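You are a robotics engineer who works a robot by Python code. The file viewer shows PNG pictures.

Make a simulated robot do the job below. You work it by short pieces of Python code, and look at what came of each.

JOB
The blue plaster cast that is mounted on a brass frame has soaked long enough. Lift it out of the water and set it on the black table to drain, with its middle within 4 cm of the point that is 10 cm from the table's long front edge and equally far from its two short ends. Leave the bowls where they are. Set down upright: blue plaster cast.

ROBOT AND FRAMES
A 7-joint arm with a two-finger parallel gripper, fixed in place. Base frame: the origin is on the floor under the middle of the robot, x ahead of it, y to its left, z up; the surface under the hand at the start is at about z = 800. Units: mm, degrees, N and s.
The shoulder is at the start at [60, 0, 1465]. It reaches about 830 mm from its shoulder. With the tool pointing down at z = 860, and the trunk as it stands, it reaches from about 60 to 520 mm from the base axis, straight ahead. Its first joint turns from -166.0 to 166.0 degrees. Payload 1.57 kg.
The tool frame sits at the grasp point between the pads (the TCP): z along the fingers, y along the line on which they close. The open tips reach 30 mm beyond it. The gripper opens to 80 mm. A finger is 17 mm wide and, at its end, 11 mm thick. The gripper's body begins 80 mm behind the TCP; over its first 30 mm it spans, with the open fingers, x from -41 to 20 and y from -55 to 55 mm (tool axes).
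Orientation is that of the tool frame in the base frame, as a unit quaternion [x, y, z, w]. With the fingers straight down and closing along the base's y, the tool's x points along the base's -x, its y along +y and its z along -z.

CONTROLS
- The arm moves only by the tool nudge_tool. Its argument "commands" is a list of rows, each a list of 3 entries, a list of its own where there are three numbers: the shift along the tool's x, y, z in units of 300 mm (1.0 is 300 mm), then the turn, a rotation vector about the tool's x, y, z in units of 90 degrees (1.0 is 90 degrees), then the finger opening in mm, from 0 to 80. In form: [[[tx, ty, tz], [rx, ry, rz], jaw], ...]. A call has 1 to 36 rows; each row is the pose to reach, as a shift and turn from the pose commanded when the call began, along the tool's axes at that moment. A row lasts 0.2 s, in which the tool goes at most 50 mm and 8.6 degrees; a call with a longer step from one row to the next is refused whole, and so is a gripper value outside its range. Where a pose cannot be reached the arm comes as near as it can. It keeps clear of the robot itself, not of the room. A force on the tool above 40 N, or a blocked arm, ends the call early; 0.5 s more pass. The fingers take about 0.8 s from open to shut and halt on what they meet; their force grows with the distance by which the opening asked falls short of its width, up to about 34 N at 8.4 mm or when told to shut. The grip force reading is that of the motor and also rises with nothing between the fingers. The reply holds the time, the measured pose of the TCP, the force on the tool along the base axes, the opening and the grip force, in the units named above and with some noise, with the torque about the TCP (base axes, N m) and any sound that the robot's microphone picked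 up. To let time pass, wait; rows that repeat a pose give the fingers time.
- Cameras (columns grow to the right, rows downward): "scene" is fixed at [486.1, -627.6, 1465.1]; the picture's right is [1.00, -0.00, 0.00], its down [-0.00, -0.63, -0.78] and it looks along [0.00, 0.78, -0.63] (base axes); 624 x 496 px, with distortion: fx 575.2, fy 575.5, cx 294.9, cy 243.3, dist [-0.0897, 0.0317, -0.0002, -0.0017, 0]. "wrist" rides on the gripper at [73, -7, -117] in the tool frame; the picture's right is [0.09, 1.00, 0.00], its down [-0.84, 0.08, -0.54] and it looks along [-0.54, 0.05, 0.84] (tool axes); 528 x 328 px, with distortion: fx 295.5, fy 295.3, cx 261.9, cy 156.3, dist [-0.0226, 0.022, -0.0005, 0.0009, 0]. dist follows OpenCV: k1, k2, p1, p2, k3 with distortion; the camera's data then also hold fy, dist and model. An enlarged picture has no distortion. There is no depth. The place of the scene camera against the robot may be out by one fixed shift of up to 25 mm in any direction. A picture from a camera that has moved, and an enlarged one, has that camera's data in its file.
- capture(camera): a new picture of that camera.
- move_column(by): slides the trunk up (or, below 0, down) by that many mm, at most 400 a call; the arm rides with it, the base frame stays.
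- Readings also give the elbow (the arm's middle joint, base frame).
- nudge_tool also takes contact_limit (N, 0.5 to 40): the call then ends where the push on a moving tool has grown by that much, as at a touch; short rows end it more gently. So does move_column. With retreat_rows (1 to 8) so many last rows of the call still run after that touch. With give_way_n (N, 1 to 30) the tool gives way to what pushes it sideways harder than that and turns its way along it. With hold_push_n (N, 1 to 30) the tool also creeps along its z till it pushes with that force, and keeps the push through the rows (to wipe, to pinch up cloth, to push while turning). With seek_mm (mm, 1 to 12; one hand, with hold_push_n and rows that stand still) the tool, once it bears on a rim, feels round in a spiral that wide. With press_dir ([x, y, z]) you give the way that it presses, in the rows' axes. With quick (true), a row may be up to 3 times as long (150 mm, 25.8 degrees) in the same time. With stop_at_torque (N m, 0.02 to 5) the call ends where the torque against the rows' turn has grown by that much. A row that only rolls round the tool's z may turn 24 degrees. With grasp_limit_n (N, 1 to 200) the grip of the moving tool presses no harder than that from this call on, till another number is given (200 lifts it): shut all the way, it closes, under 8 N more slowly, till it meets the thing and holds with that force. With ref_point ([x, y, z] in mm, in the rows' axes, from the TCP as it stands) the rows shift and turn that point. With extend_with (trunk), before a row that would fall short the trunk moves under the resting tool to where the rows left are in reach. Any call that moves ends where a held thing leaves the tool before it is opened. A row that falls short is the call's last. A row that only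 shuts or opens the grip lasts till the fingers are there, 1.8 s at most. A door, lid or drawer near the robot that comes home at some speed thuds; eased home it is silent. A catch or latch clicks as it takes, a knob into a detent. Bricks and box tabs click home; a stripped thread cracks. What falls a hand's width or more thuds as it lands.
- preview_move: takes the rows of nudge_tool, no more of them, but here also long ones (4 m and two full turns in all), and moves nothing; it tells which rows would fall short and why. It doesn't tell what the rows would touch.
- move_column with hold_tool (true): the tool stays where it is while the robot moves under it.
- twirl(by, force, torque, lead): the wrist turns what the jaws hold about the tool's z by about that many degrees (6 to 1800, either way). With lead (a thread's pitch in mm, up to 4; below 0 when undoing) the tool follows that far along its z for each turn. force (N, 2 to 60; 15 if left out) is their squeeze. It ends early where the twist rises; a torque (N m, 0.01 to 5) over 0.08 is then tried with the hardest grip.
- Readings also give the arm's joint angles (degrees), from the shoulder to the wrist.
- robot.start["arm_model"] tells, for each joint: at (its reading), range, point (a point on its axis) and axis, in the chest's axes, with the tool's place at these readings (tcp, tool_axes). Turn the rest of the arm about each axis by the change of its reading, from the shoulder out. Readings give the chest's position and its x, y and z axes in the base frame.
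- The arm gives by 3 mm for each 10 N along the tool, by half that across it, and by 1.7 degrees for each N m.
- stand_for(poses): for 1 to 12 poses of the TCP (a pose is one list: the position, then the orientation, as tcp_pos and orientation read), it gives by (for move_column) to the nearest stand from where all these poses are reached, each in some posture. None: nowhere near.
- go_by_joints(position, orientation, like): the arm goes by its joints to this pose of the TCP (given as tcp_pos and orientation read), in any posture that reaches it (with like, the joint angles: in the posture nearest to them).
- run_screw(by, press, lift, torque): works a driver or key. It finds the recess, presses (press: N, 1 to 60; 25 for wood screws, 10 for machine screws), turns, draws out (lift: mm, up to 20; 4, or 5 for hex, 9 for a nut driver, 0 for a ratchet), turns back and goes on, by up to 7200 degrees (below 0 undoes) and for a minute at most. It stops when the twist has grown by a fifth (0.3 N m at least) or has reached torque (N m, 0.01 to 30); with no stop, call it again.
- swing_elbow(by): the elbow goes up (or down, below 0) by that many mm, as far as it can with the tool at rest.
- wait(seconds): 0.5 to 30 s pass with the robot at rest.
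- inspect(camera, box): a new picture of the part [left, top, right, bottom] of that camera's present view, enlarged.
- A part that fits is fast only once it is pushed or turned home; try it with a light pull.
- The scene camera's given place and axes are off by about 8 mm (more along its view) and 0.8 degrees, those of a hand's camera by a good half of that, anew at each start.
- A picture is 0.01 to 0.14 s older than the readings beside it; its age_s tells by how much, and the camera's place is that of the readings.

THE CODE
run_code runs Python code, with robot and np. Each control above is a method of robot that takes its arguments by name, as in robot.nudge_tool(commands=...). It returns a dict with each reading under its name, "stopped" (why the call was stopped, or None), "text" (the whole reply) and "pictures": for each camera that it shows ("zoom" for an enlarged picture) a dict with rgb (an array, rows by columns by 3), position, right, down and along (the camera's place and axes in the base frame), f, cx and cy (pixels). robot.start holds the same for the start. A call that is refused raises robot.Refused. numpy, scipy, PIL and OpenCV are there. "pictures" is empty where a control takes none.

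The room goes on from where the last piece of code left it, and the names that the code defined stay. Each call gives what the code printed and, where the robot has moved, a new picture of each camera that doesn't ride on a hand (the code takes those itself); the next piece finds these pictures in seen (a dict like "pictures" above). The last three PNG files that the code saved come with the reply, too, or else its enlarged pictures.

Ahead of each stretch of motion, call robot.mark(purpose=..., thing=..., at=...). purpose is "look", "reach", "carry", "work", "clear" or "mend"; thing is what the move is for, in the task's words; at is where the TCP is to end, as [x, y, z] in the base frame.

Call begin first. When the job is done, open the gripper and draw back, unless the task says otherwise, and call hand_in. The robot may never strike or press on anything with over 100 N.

Request:
begin()

```text
The code runs in /workdir/runs/start0.
clock: 0.0
tcp_pos: [374.0, 209.9, 1049.6]
orientation: [0.001, 1.0, 0.0, 0.0]
contact_force: [-0.2, -0.4, 0.2]
ft_torque: [0.01, 0.0, 0.0]
grip_width: 80.0
gripper_force: 0.1
joint angles: [-22.6, 12.2, -13.0, 102.1, 3.0, -114.0, 36.5]
elbow: [143.9, 42.0, 1178.2]
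trunk travel left (down, up): [-840.0, 150.0]
chest position: [-0.2, -0.2, 1466.2]
chest axes: [[1.0, 0.0, 0.0], [0.0, 1.0, 0.0], [0.0, 0.0, 1.0]]
at 0 s; pictures: scene
```

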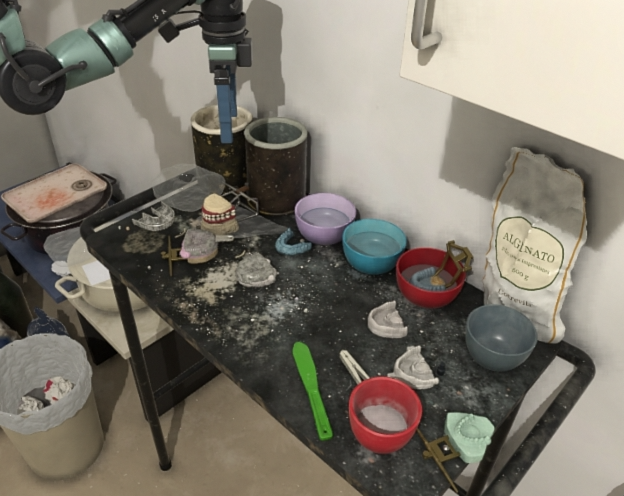

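```python
from PIL import Image
import json
print({k:v for k,v in robot.start.items() if k not in ('pictures','text')})
def save(p,name,scale=1):
    im=Image.fromarray(np.asarray(p['rgb']).astype(np.uint8))
    if scale!=1: im=im.resize((int(im.width*scale),int(im.height*scale)),Image.LANCZOS)
    im.save(name)
def meta(p): return {k:v for k,v in p.items() if k!='rgb'}
sc=robot.capture(camera='scene')['pictures']['scene']
print(meta(sc))
save(sc,'scene.png',2)
z=robot.inspect(camera='scene',box=[385,225,489,315])['pictures']['zoom']
print(meta(z),z['rgb'].shape)
save(z,'z1.png')
w0=robot.capture(camera='wrist')['pictures']['wrist']
print(meta(w0))
save(w0,'w0.png',2)
```

```text
{'stopped': None, 'clock': 0.0, 'tcp_pos': [374.0, 209.9, 1049.6], 'orientation': [0.001, 1.0, 0.0, 0.0], 'contact_force': [-0.2, -0.4, 0.2], 'ft_torque': [0.01, 0.0, 0.0], 'grip_width': 80.0, 'gripper_force': 0.1, 'joint angles': [-22.6, 12.2, -13.0, 102.1, 3.0, -114.0, 36.5], 'elbow': [143.9, 42.0, 1178.2], 'trunk travel left (down, up)': [-840.0, 150.0], 'chest position': [-0.2, -0.2, 1466.2], 'chest axes': [[1.0, 0.0, 0.0], [0.0, 1.0, 0.0], [0.0, 0.0, 1.0]], 'arm_model': {'at': [-22.59, 12.21, -12.97, 102.1, 2.98, -113.99, 36.48], 'range': [[-164.0, 164.0], [-66.0, 124.0], [-147.0, 147.0], [2.0, 147.0], [-164.0, 164.0], [-115.0, 115.0], [-172.0, 172.0]], 'point': [[60.0, 0.0, 90.0], [60.0, 0.0, 0.0], [77.6, 7.3, -88.0], [142.6, 41.7, -287.0], [223.9, 99.9, -275.5], [373.8, 210.7, -192.6], [373.8, 210.7, -262.6]], 'axis': [[0.0, 0.0, -1.0], [0.3841, -0.9233, 0.0], [0.1953, 0.0812, -0.9774], [0.5767, -0.8155, 0.0475], [0.7346, 0.5432, 0.4065], [0.5945, -0.8041, 0.0], [0.0, 0.0, -1.0]], 'slides': [False, False, False, False, False, False, False], 'tcp': [373.8, 210.7, -417.6], 'tool_axes': [[-1.0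, 0.0, 0.0], [0.0, 1.0, 0.0], [0.0, 0.0, -1.0]]}}
{'position': array([ 486.1, -627.6, 1465.1]), 'right': array([ 1.    , -0.0032,  0.    ]), 'down': array([-0.002 , -0.6289, -0.7775]), 'along': array([ 0.0025,  0.7775, -0.6289]), 'f': 575.2, 'cx': 294.9, 'cy': 243.3, 'fy': 575.5, 'dist': array([-0.0897,  0.0317, -0.0002, -0.0017,  0.    ]), 'model': 'radial', 'age_s': 0.037}
{'position': array([ 486.1, -627.6, 1465.1]), 'right': array([ 1.    , -0.0032,  0.    ]), 'down': array([-0.002 , -0.6289, -0.7775]), 'along': array([ 0.0025,  0.7775, -0.6289]), 'f': 3137.6, 'cx': -471.0, 'cy': 100.7, 'age_s': 0.037} (497, 624, 3)
{'position': array([ 301.2,  203.1, 1165.9]), 'right': array([-9.200e-02,  9.958e-01,  2.000e-04]), 'down': array([0.8365, 0.0771, 0.5425]), 'along': array([ 0.5402,  0.0501, -0.8401]), 'f': 295.5, 'cx': 261.9, 'cy': 156.3, 'fy': 295.3, 'dist': array([-0.0226,  0.022 , -0.0005,  0.0009,  0.    ]), 'model': 'radial', 'age_s': 0.037}
at 0 s; pictures: scene.png, z1.png, w0.png
```

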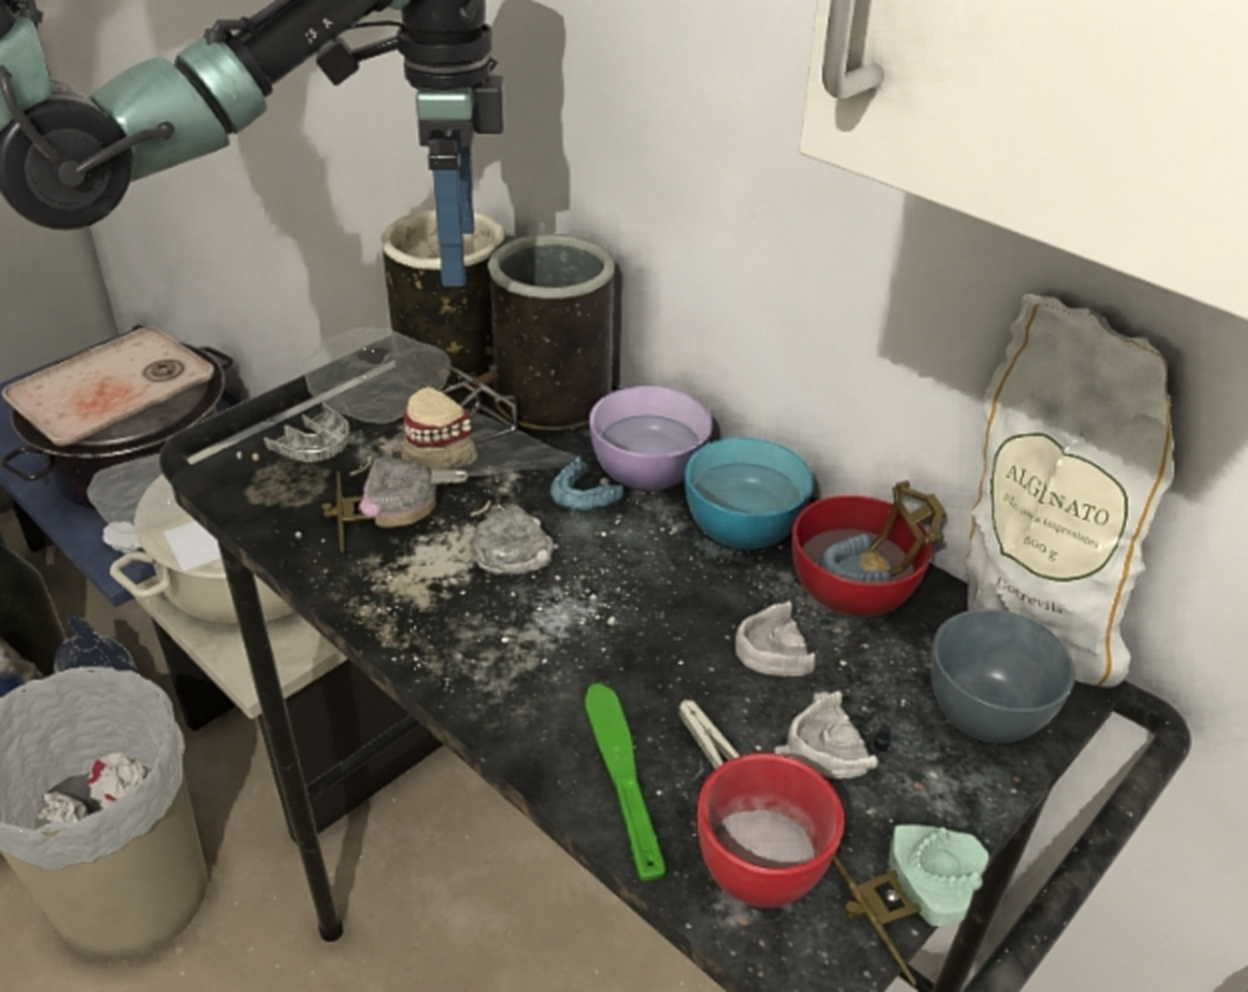

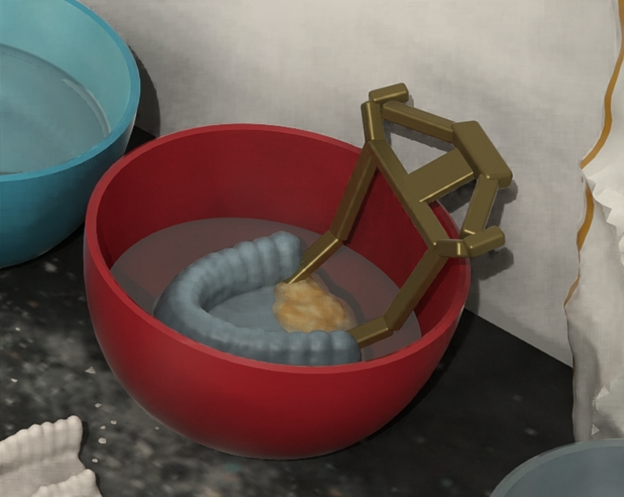

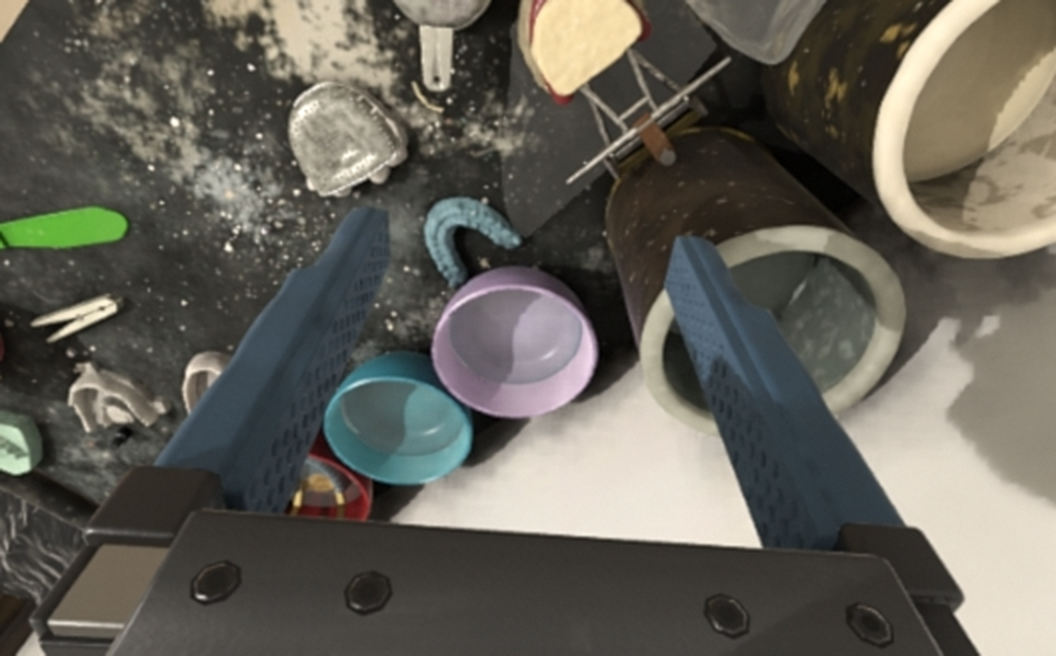

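```python
import cv2
from scipy.spatial.transform import Rotation as Rot
def Kd(p):
    K=np.array([[p['f'],0,p['cx']],[0,p.get('fy',p['f']),p['cy']],[0,0,1.]])
    d=np.array(p.get('dist',np.zeros(5)),float) if p.get('dist') is not None else np.zeros(5)
    return K,d
def Rc(p): return np.array([p['right'],p['down'],p['along']],float)
def ray(p,uv):
    K,d=Kd(p)
    n=cv2.undistortPoints(np.array([[uv]],float),K,d)[0,0]
    v=Rc(p).T@np.array([n[0],n[1],1.]); return np.array(p['position'],float),v/np.linalg.norm(v)
def onz(p,uv,z):
    o,v=ray(p,uv); return o+v*(z-o[2])/v[2]
def proj(p,X):
    K,d=Kd(p); X=np.atleast_2d(X).astype(float)
    c=(X-np.array(p['position']))@Rc(p).T
    return cv2.projectPoints(c,np.zeros(3),np.zeros(3),K,d)[0][:,0]
def tri(obs):
    A=np.zeros((3,3));b=np.zeros(3)
    for p,uv in obs:
        o,v=ray(p,uv);M=np.eye(3)-np.outer(v,v);A+=M;b+=M@o
    X=np.linalg.solve(A,b)
    return X,[float(np.linalg.norm(np.cross(X-ray(p,uv)[0],ray(p,uv)[1]))) for p,uv in obs]
np.set_printoptions(precision=1,suppress=True)
def zoom(cam,box,name,scale=1):
    p=robot.inspect(camera=cam,box=box)['pictures']['zoom']; save(p,name,scale); return p
zA=zoom('scene',[60,150,240,293],'zA.png',2)
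zB=zoom('scene',[420,330,624,496],'zB.png',2)
zC=zoom('scene',[150,270,400,496],'zC.png',2)
print(meta(zA),meta(zB),meta(zC))
```

```text
{'position': array([ 486.1, -627.6, 1465.1]), 'right': array([ 1., -0.,  0.]), 'down': array([-0. , -0.6, -0.8]), 'along': array([ 0. ,  0.8, -0.6]), 'f': 1957.8, 'cx': 810.9, 'cy': 323.6, 'age_s': 0.037} {'position': array([ 486.1, -627.6, 1465.1]), 'right': array([ 1., -0.,  0.]), 'down': array([-0. , -0.6, -0.8]), 'along': array([ 0. ,  0.8, -0.6]), 'f': 1616.5, 'cx': -346.2, 'cy': -245.3, 'age_s': 0.037} {'position': array([ 486.1, -627.6, 1465.1]), 'right': array([ 1., -0.,  0.]), 'down': array([-0. , -0.6, -0.8]), 'along': array([ 0. ,  0.8, -0.6]), 'f': 1234.9, 'cx': 355.1, 'cy': -57.4, 'age_s': 0.037}
at 0 s; pictures: zA.png, zB.png, zC.png
```

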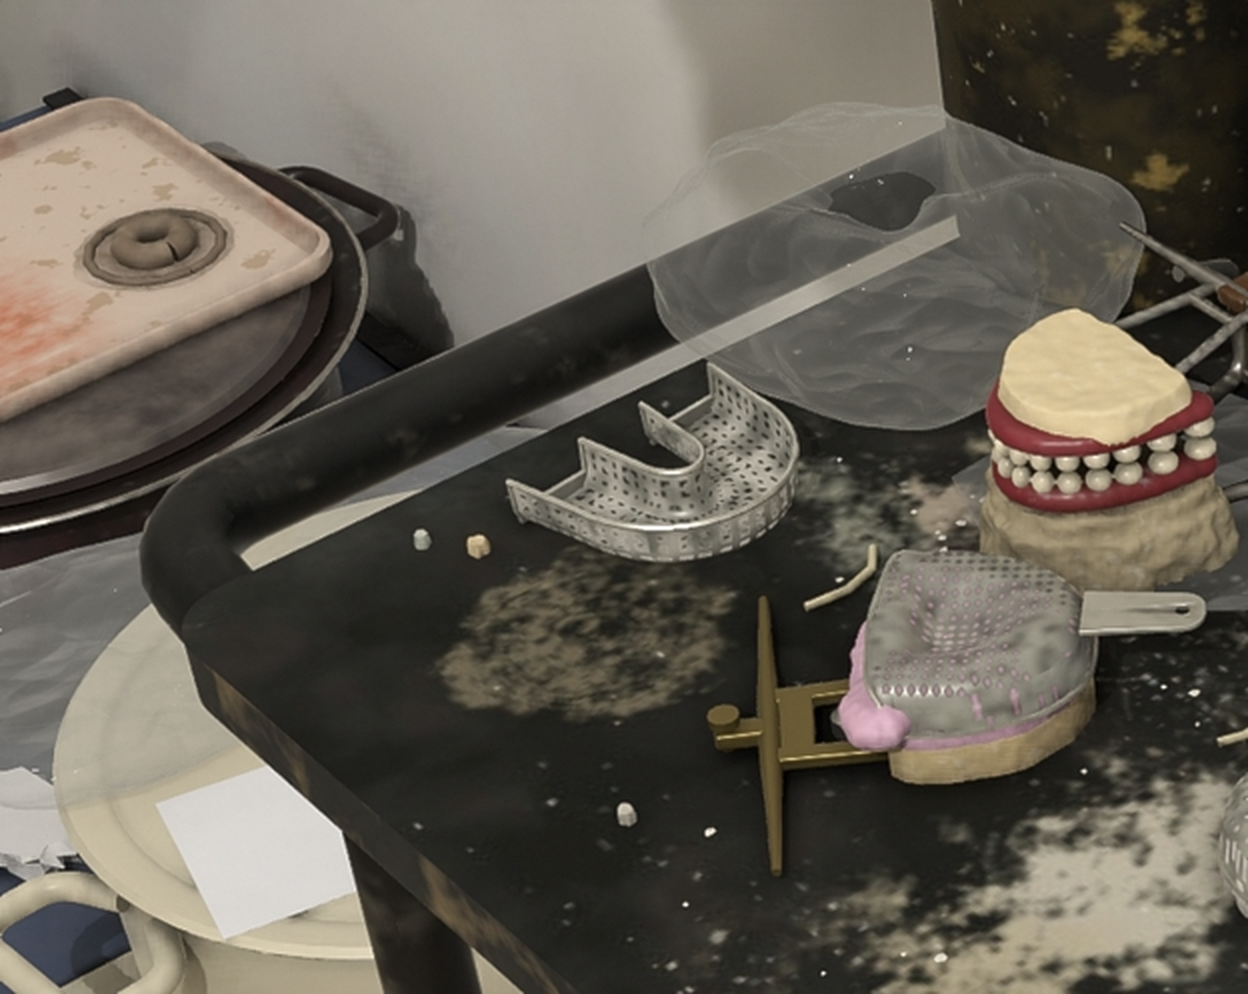

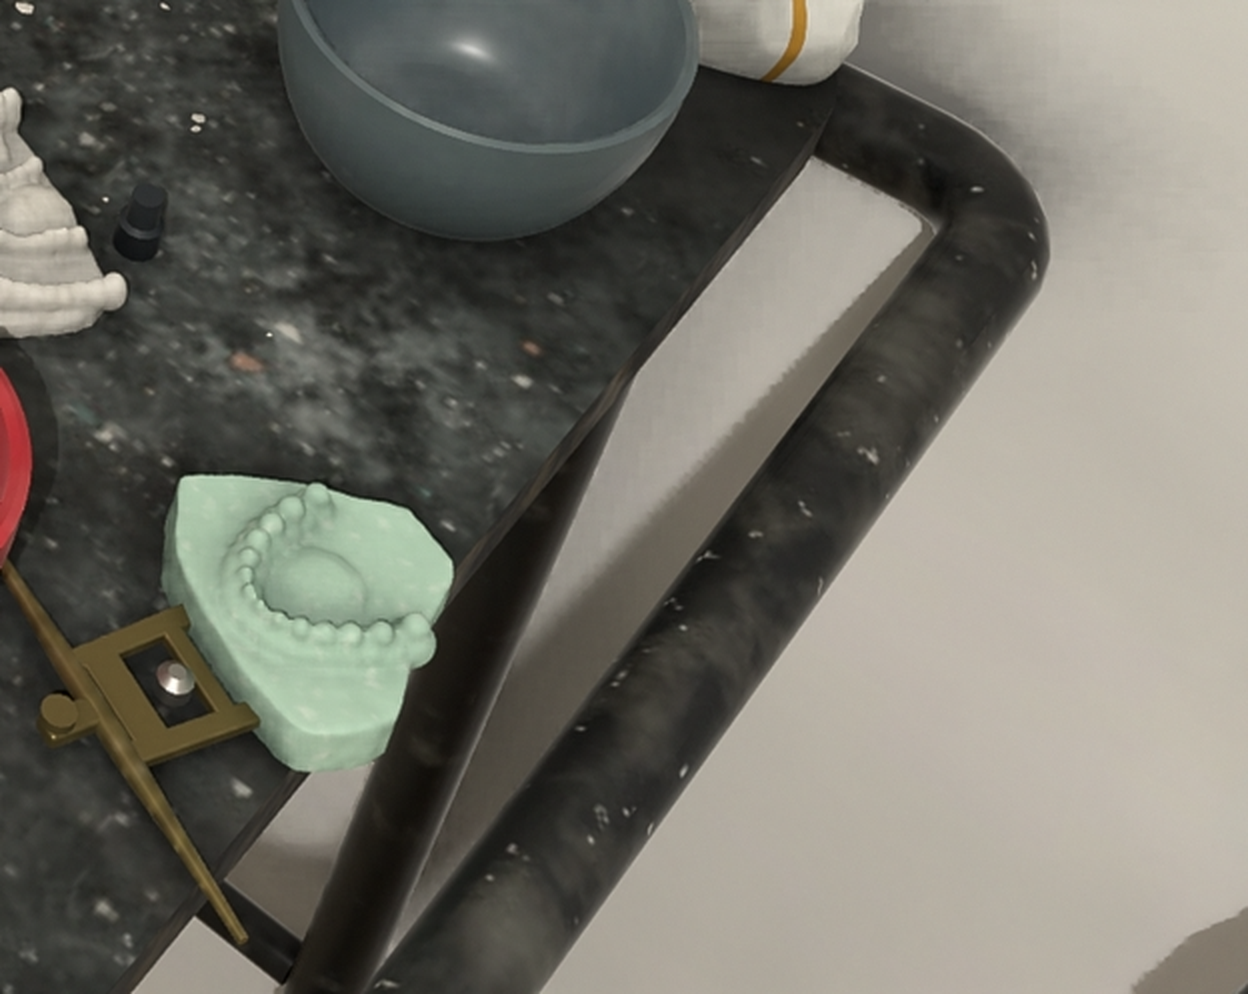

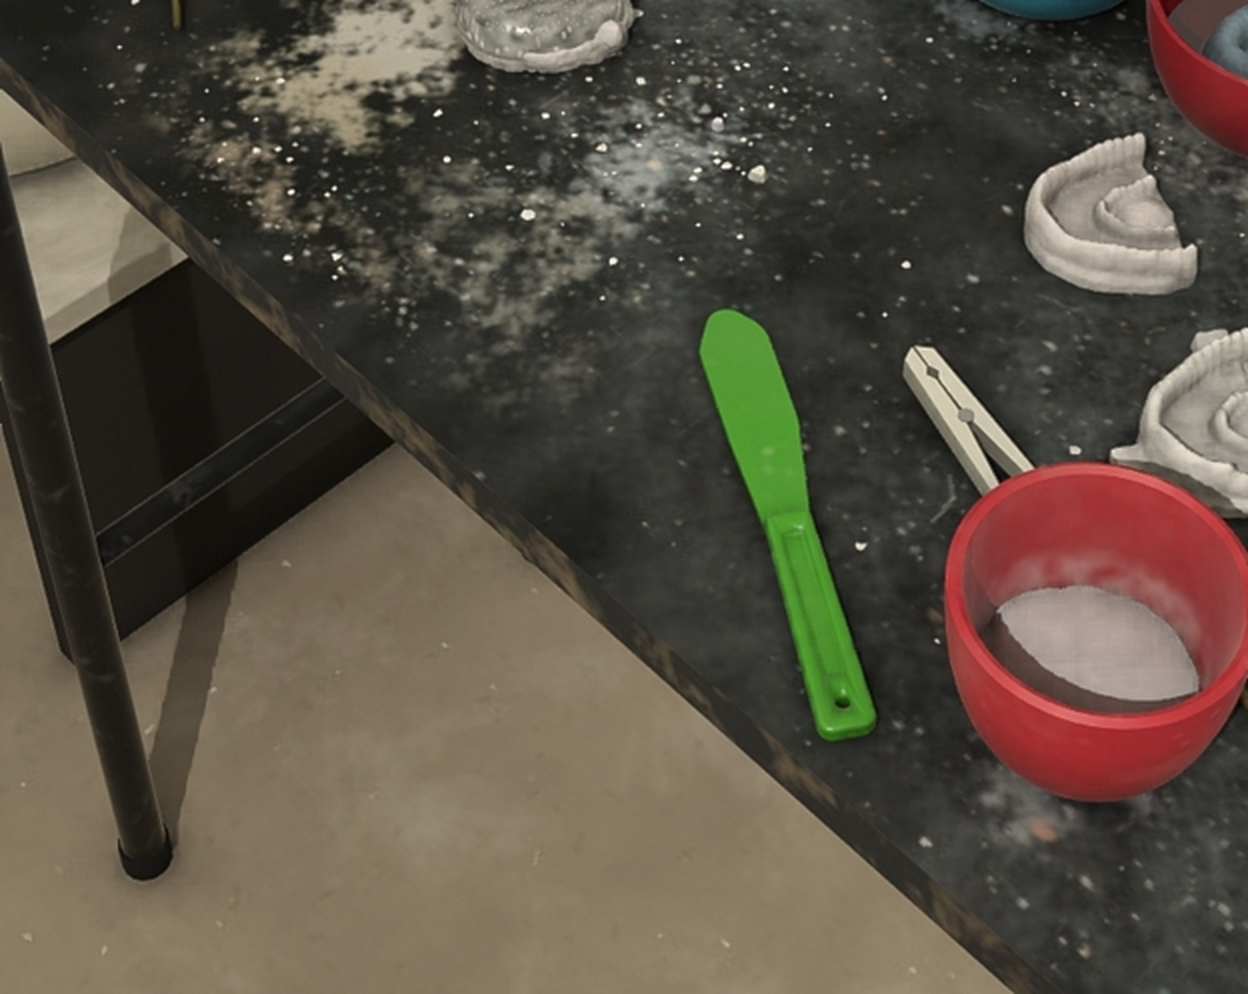

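```python
Z=800
front=[onz(zC,np.array(u)/2,Z) for u in [(0,58),(300,318),(600,583),(830,785),(1060,990)]]+[onz(zA,np.array(u)/2,Z) for u in [(200,660),(400,835),(570,985)]]
left=[onz(zA,np.array(u)/2,Z) for u in [(250,570),(420,492),(700,358),(958,237)]]
right=[onz(zB,np.array(u)/2,Z) for u in [(828,118),(700,278),(615,385),(470,560),(225,860),(115,990)]]
for n,P in (('front',front),('left',left),('right',right)):
    P=np.array(P);print(n,P[:,:2]); c=P.mean(0);d=np.linalg.svd(P-c)[2][0];print(c,np.degrees(np.arctan2(d[1],d[0])))
def ortho(p,z,x0,x1,y0,y1,s):
    xs=np.arange(x0,x1,1/s);ys=np.arange(y1,y0,-1/s)
    X,Y=np.meshgrid(xs,ys);P=np.stack([X,Y,np.full_like(X,z)],-1).reshape(-1,3)
    c=(P-np.array(p['position']))@Rc(p).T
    K,d=Kd(p);x=c[:,0]/c[:,2];y=c[:,1]/c[:,2];r2=x*x+y*y
    g=1+d[0]*r2+d[1]*r2*r2
    u=K[0,0]*(x*g+2*d[2]*x*y+d[3]*(r2+2*x*x))+K[0,2];v=K[1,1]*(y*g+d[2]*(r2+2*y*y)+2*d[3]*x*y)+K[1,2]
    u[c[:,2]<=0]=-99
    return cv2.remap(np.asarray(p['rgb']).astype(np.uint8),u.reshape(X.shape).astype(np.float32),v.reshape(X.shape).astype(np.float32),cv2.INTER_CUBIC)
def grid(im,x0,x1,y0,y1,s,step=100):
    im=im.copy()
    for x in range(int(np.ceil(x0/step)*step),x1,step):
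        cv2.line(im,(int((x-x0)*s),0),(int((x-x0)*s),im.shape[0]),(255,255,0),1);cv2.putText(im,str(x),(int((x-x0)*s)+2,12),0,.4,(255,255,0))
    for y in range(int(np.ceil(y0/step)*step),y1,step):
        cv2.line(im,(0,int((y1-y)*s)),(im.shape[1],int((y1-y)*s)),(255,255,0),1);cv2.putText(im,str(y),(2,int((y1-y)*s)-2),0,.4,(255,255,0))
    return im
B=(0,1000,-400,600,1)
Image.fromarray(grid(ortho(sc,Z,*B),*B)).save('o1.png')
Image.fromarray(grid(ortho(w0,Z,*B),*B)).save('o2.png')
```

```text
front [[ 208.5   87.3]
 [ 343.6  -47.1]
 [ 452.6 -157.4]
 [ 522.8 -227.9]
 [ 583.6 -290. ]
 [ 106.3  190.4]
 [ 177.   119.5]
 [ 231.6   64.4]]
[328.3 -32.6 800. ] -45.146289413711315
left [[109.1 229.9]
 [147.7 265.8]
 [215.2 332.2]
 [283.4 397.7]]
[188.8 306.4 800. ] 44.00027514970279
right [[ 891.4  -63.4]
 [ 839.8 -115.4]
 [ 808.  -147.6]
 [ 758.8 -196.1]
 [ 685.2 -269.2]
 [ 655.8 -297.6]]
[ 773.1 -181.6  800. ] -135.17698222283656
at 0 s; pictures: o1.png, o2.png
```

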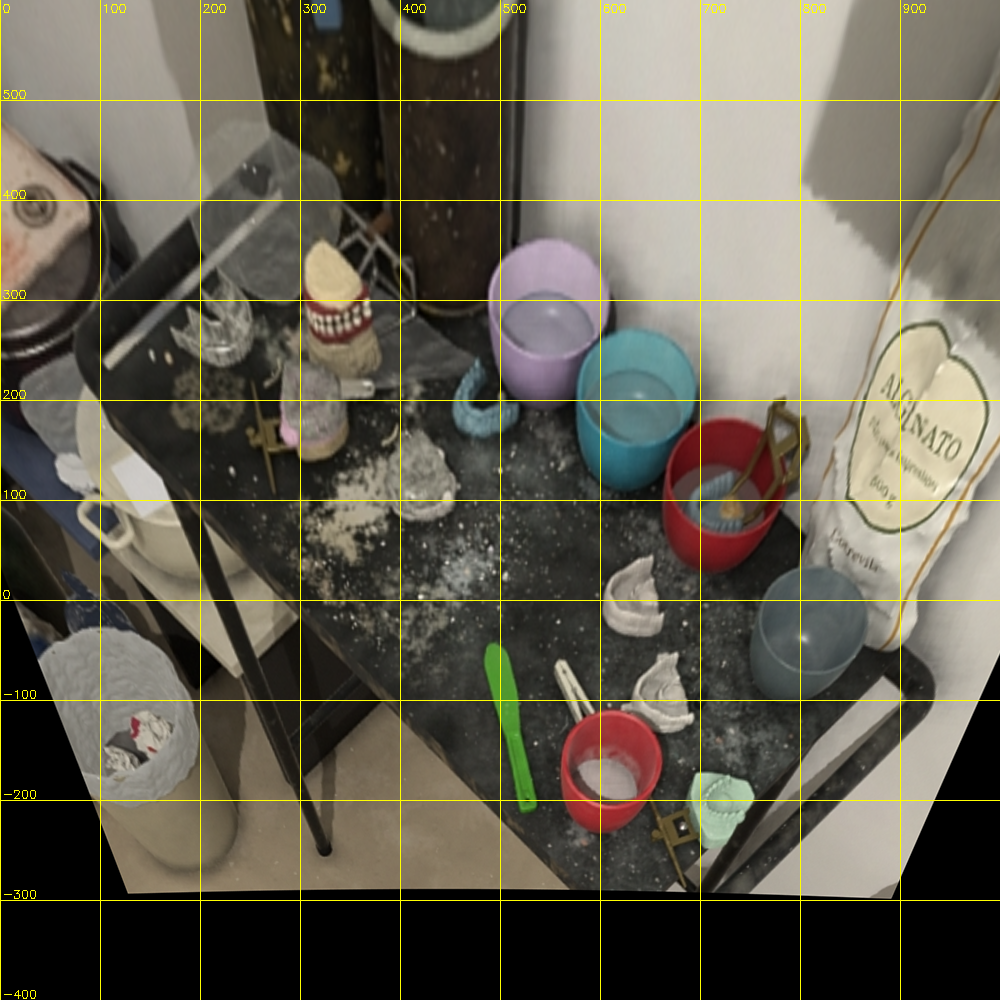

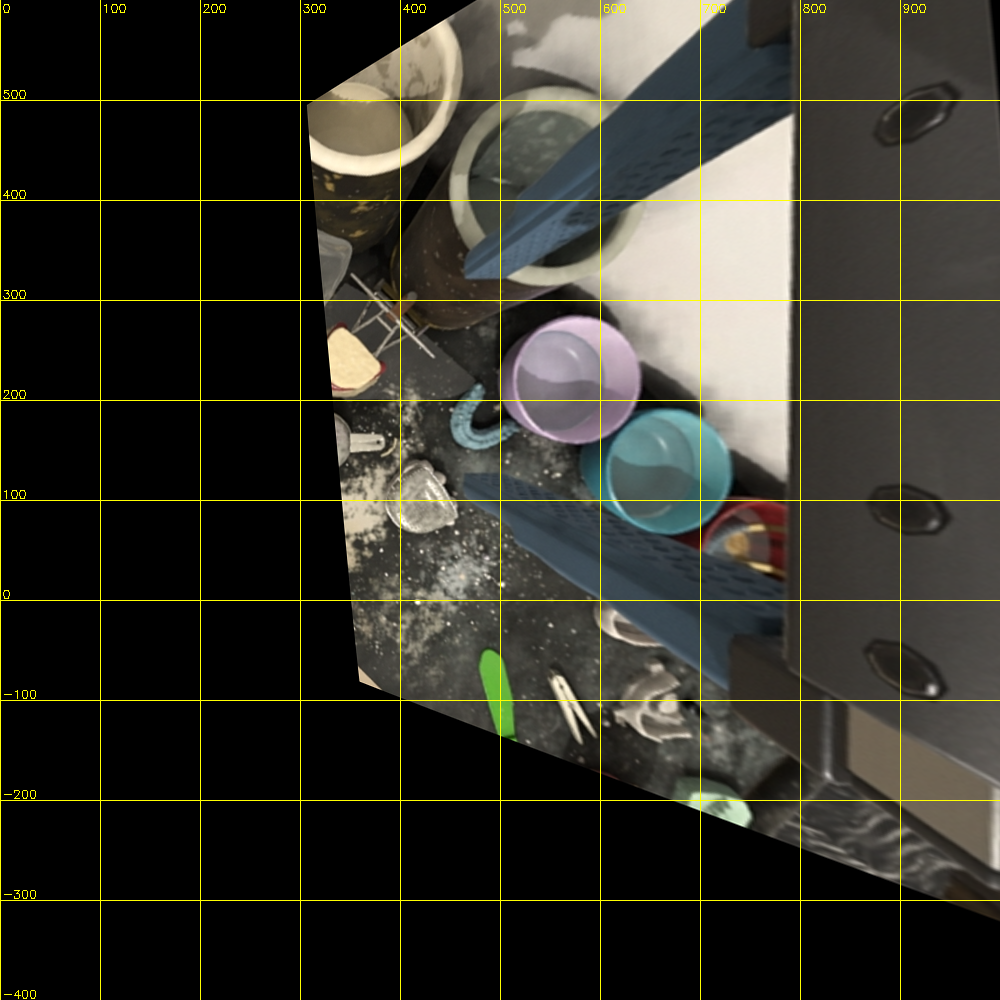

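```python
z1=z
z2=zoom('scene',[400,228,490,300],'z2.png',2)
print(meta(z2))
zw=zoom('wrist',[125,205,215,265],'zw.png',2)
print(meta(zw))
zD=zoom('scene',[360,0,624,210],'zD.png',2)
```

```text
{'position': array([ 486.1, -627.6, 1465.1]), 'right': array([ 1., -0.,  0.]), 'down': array([-0. , -0.6, -0.8]), 'along': array([ 0. ,  0.8, -0.6]), 'f': 3896.9, 'cx': -714.8, 'cy': 105.9, 'age_s': 0.037}
{'position': array([ 301.2,  203.1, 1165.9]), 'right': array([-0.1,  1. ,  0. ]), 'down': array([0.8, 0.1, 0.5]), 'along': array([ 0.5,  0.1, -0.8]), 'f': 1596.9, 'cx': 763.4, 'cy': -263.7, 'age_s': 0.037}
at 0 s; pictures: z2.png, zw.png, zD.png
```

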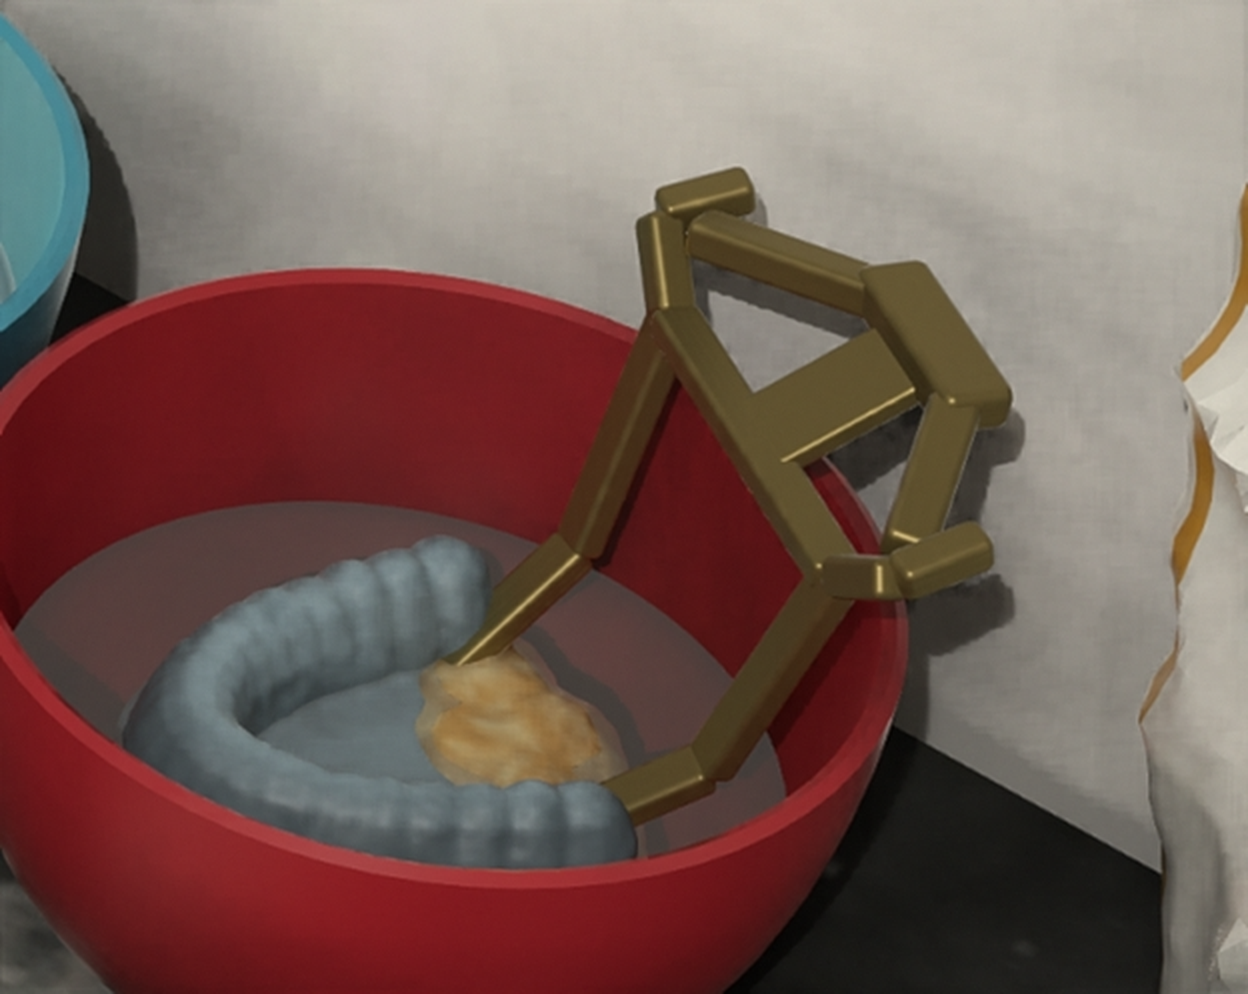

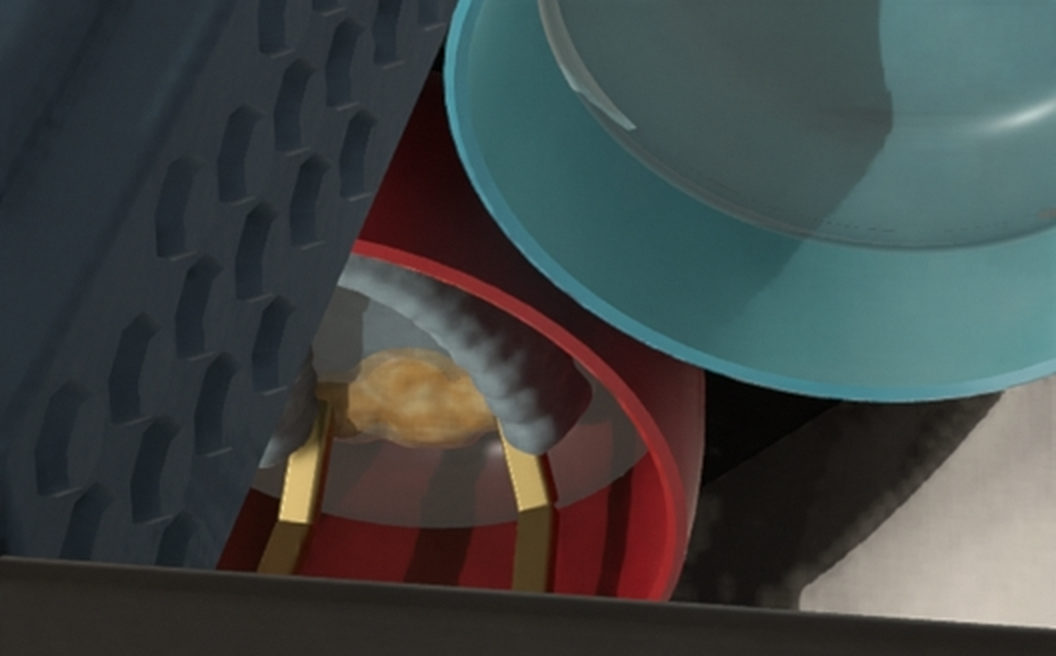

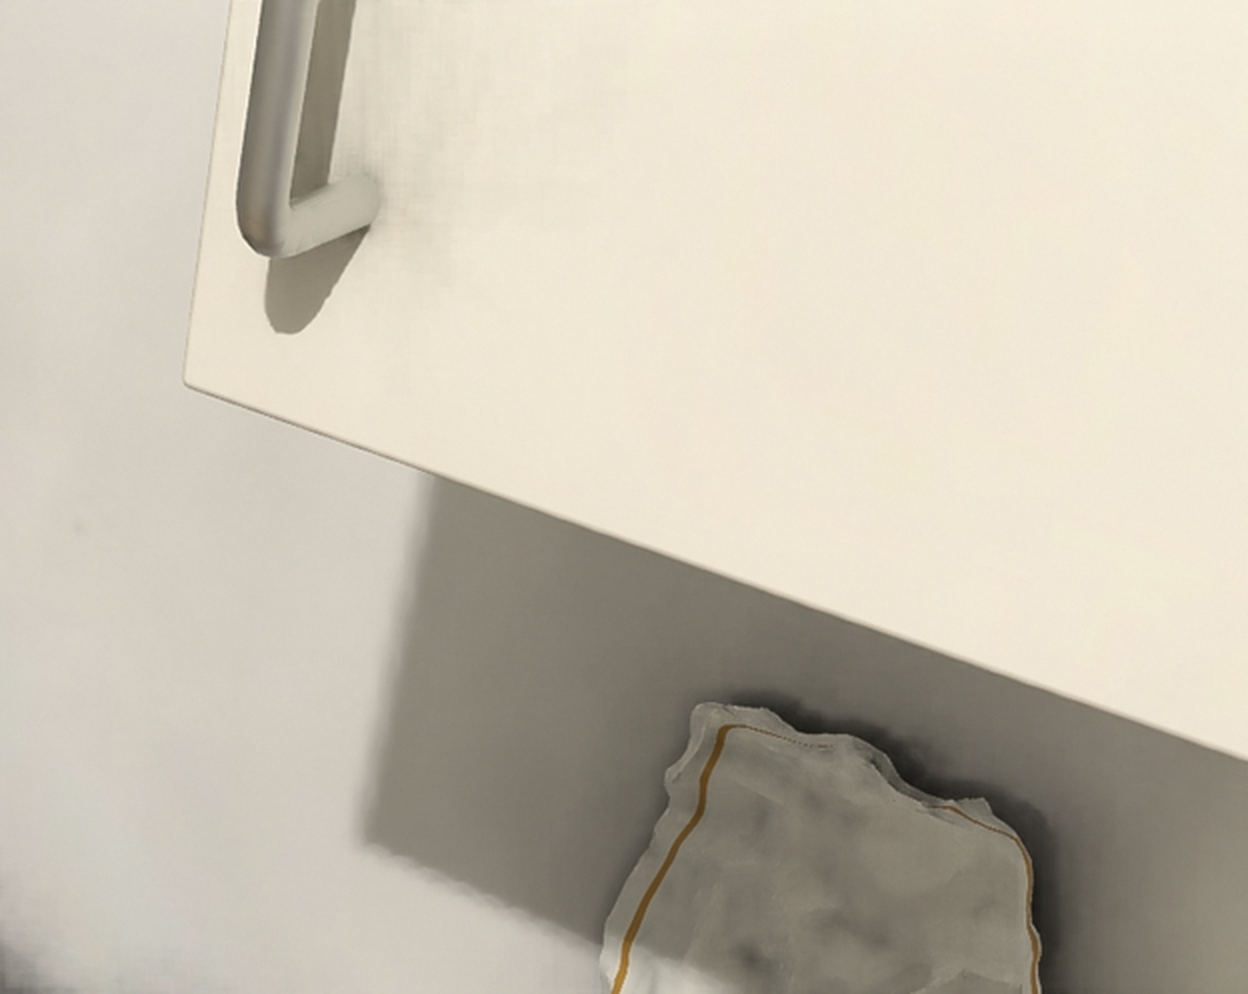

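```python
print(tri([(z2,(570/2,545/2)),(zw,(535/2,508/2))]))
print(tri([(z2,(703/2,765/2)),(zw,(295/2,522/2))]))
zs=zoom('scene',[190,240,400,400],'zs.png',1)
zw2=zoom('wrist',[0,0,264,200],'zw2.png',1)
B=(330,630,-130,170,3)
a=ortho(zs,800,*B);b=ortho(zw2,800,*B)
Image.fromarray(np.hstack([grid(a,*B),grid(b,*B)])).save('o.png')
zE=zoom('scene',[130,0,330,160],'zE.png',2)
zF=zoom('wrist',[380,110,528,290],'zF.png',2)
```

```text
(array([730.4,  85.7, 831.2]), [4.018389591763747, 4.01838959176373])
(array([738.3,  47. , 830.5]), [4.1165265378438765, 4.116526537843825])
at 0 s; pictures: o.png, zE.png, zF.png
```

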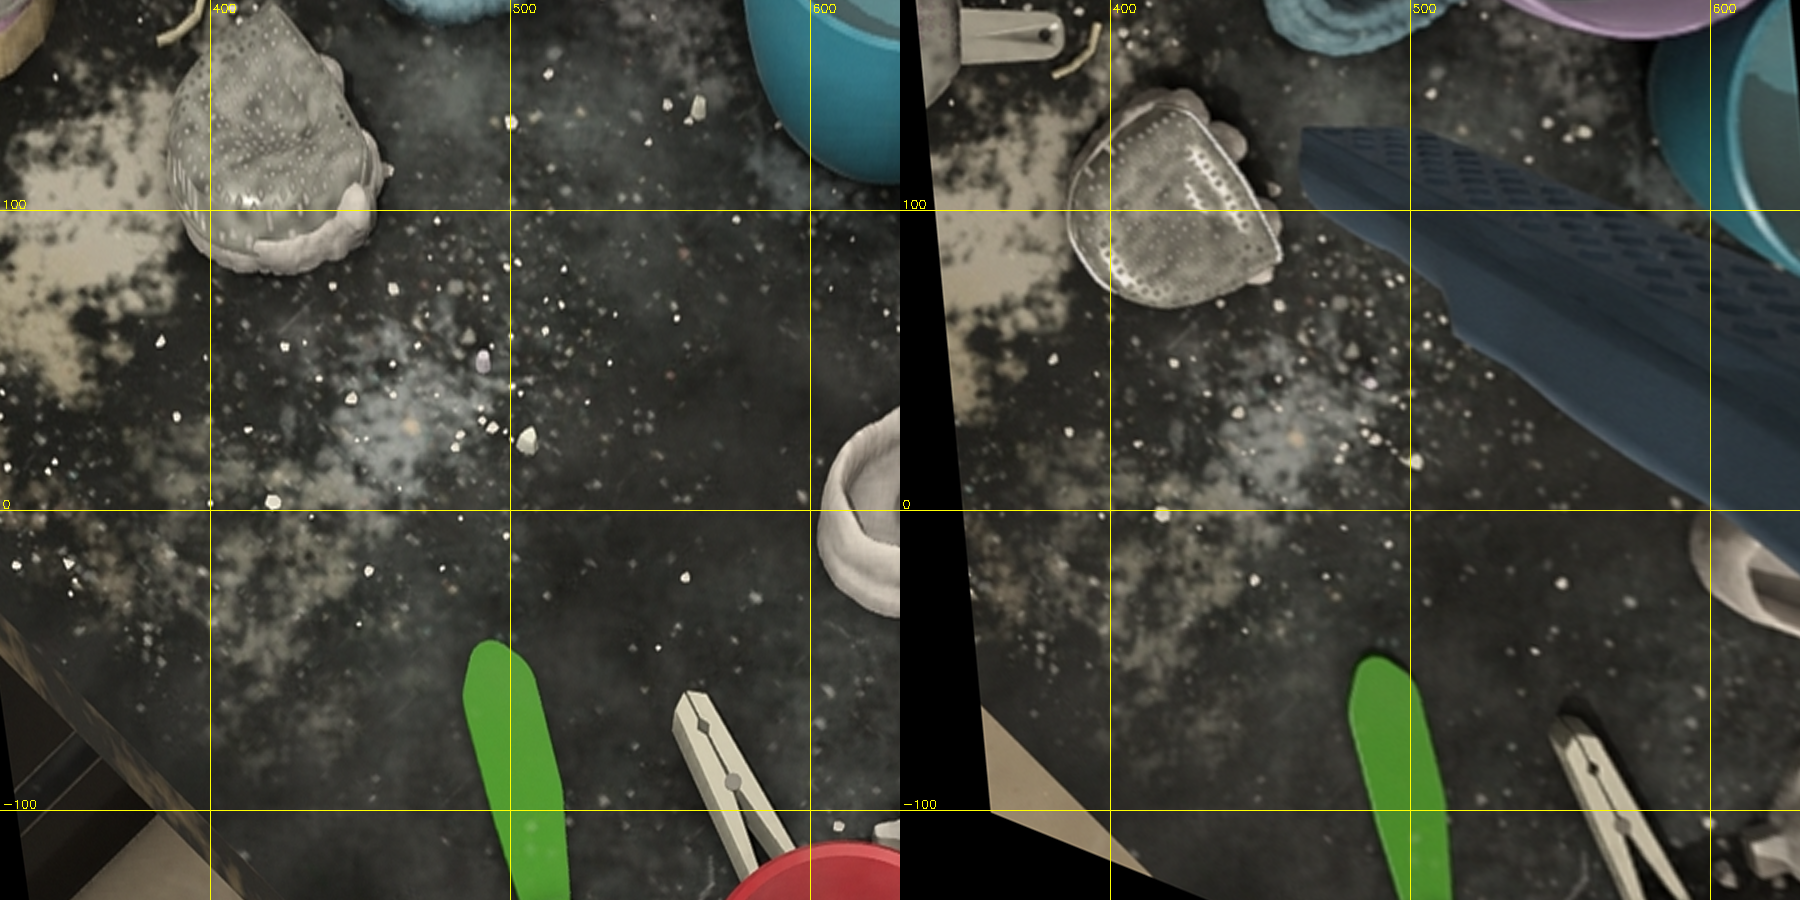

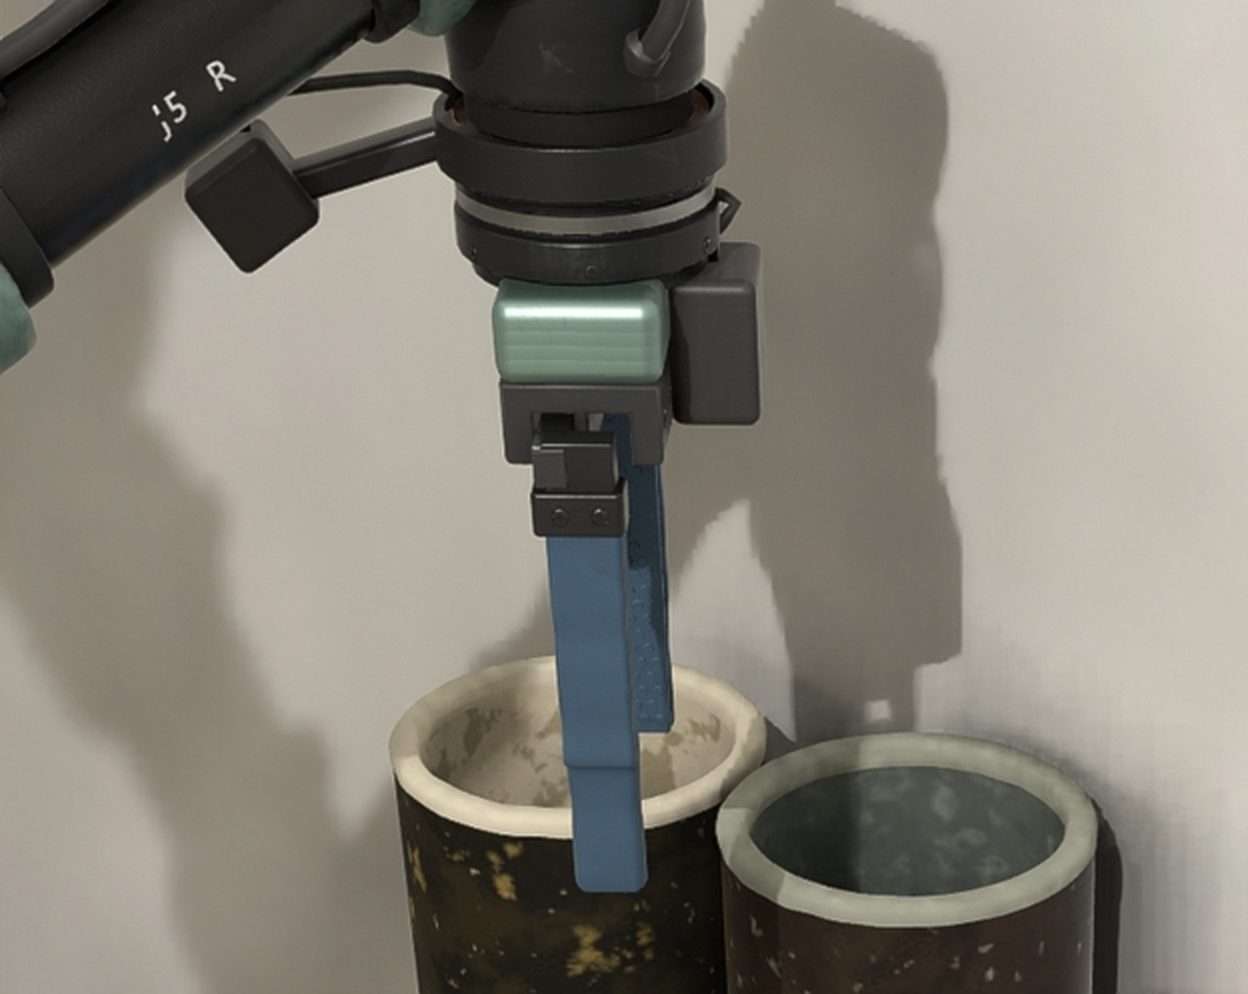

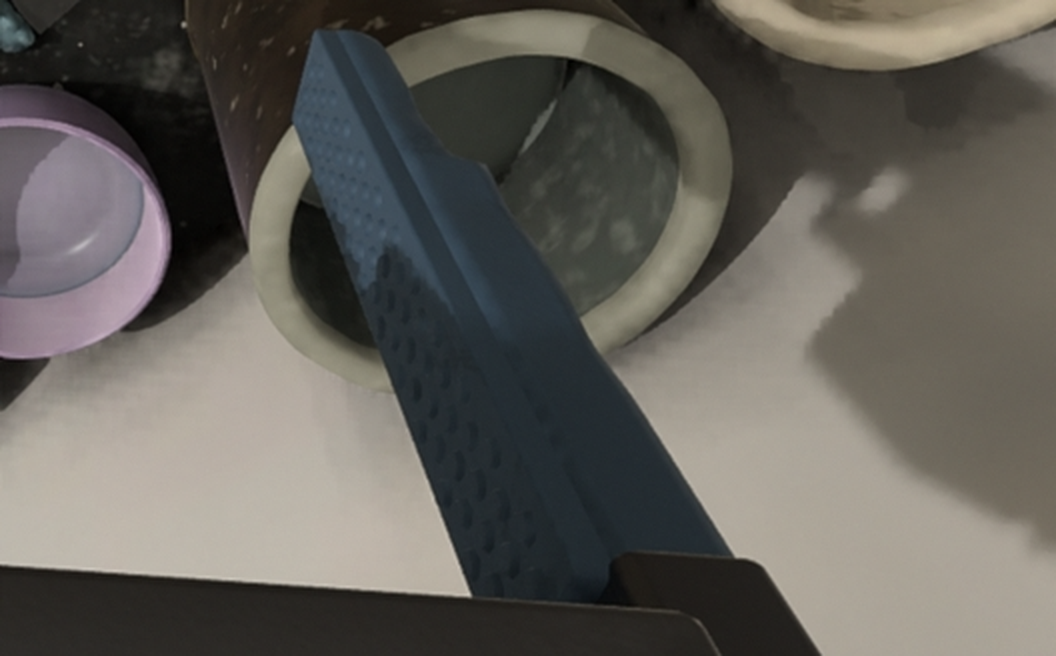

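```python
from scipy.optimize import least_squares
def match(pa,pb,B,z=800,half=24,srch=40,thr=0.8,step=45):
    a=cv2.cvtColor(ortho(pa,z,*B),cv2.COLOR_RGB2GRAY).astype(np.float32);b=cv2.cvtColor(ortho(pb,z,*B),cv2.COLOR_RGB2GRAY).astype(np.float32)
    a=cv2.GaussianBlur(a,(0,0),1.5);b=cv2.GaussianBlur(b,(0,0),1.5)
    out=[];s=B[4];m=half+srch
    for y in range(m,a.shape[0]-m,step):
        for x in range(m,a.shape[1]-m,step):
            t=a[y-half:y+half+1,x-half:x+half+1]
            if t.std()<6 or t.min()<1: continue
            r=cv2.matchTemplate(b[y-m:y+m+1,x-m:x+m+1],t,cv2.TM_CCOEFF_NORMED)
            _,mx,_,l=cv2.minMaxLoc(r)
            if mx<thr: continue
            dx,dy=l[0]-srch,l[1]-srch
            A=np.array([B[0]+x/s,B[3]-y/s,z]);Bq=np.array([B[0]+(x+dx)/s,B[3]-(y+dy)/s,z])
            out.append((A,Bq))
    A=np.array([o[0] for o in out]);Bq=np.array([o[1] for o in out])
    H,inl=cv2.findHomography(A[:,:2],Bq[:,:2],cv2.RANSAC,0.6);inl=inl[:,0]>0
    print('matches',len(out),inl.sum())
    return proj(pa,A[inl]),proj(pb,Bq[inl])
m1=match(zs,zw2,(330,630,-130,170,3))
T0=(np.array(robot.start['tcp_pos']),Rot.from_quat(robot.start['orientation']).as_matrix())
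def fixS(p,x):
    q=dict(p);R=Rot.from_rotvec(np.radians(x[3:6])).as_matrix()
    q['position']=np.array(p['position'])+x[:3]
    for k in('right','down','along'):q[k]=R@np.array(p[k])
    return q
def fixW(p,T,x):
    return fixS(p,np.r_[T[1]@x[:3],T[1]@x[3:6]])
zG=zoom('wrist',[150,80,390,200],'zG.png',2)
print(proj(zG,[T0[0]+T0[1]@np.array(v) for v in [(8.5,-40,30),(-8.5,-40,30),(8.5,40,30),(-8.5,40,30)]])*2)
print(proj(zE,[T0[0]+T0[1]@np.array(v) for v in [(8.5,-51,30),(-8.5,-51,30),(8.5,40,30),(-8.5,40,30)]])*2)
```

```text
matches 188 147
[[169.  165.7]
 [174.5 290.3]
 [821.9 222.7]
 [791.9 341.2]]
[[543.1 920.6]
 [609.2 920.6]
 [577.9 756.8]
 [639.2 756.8]]
at 0 s; pictures: zG.png
```

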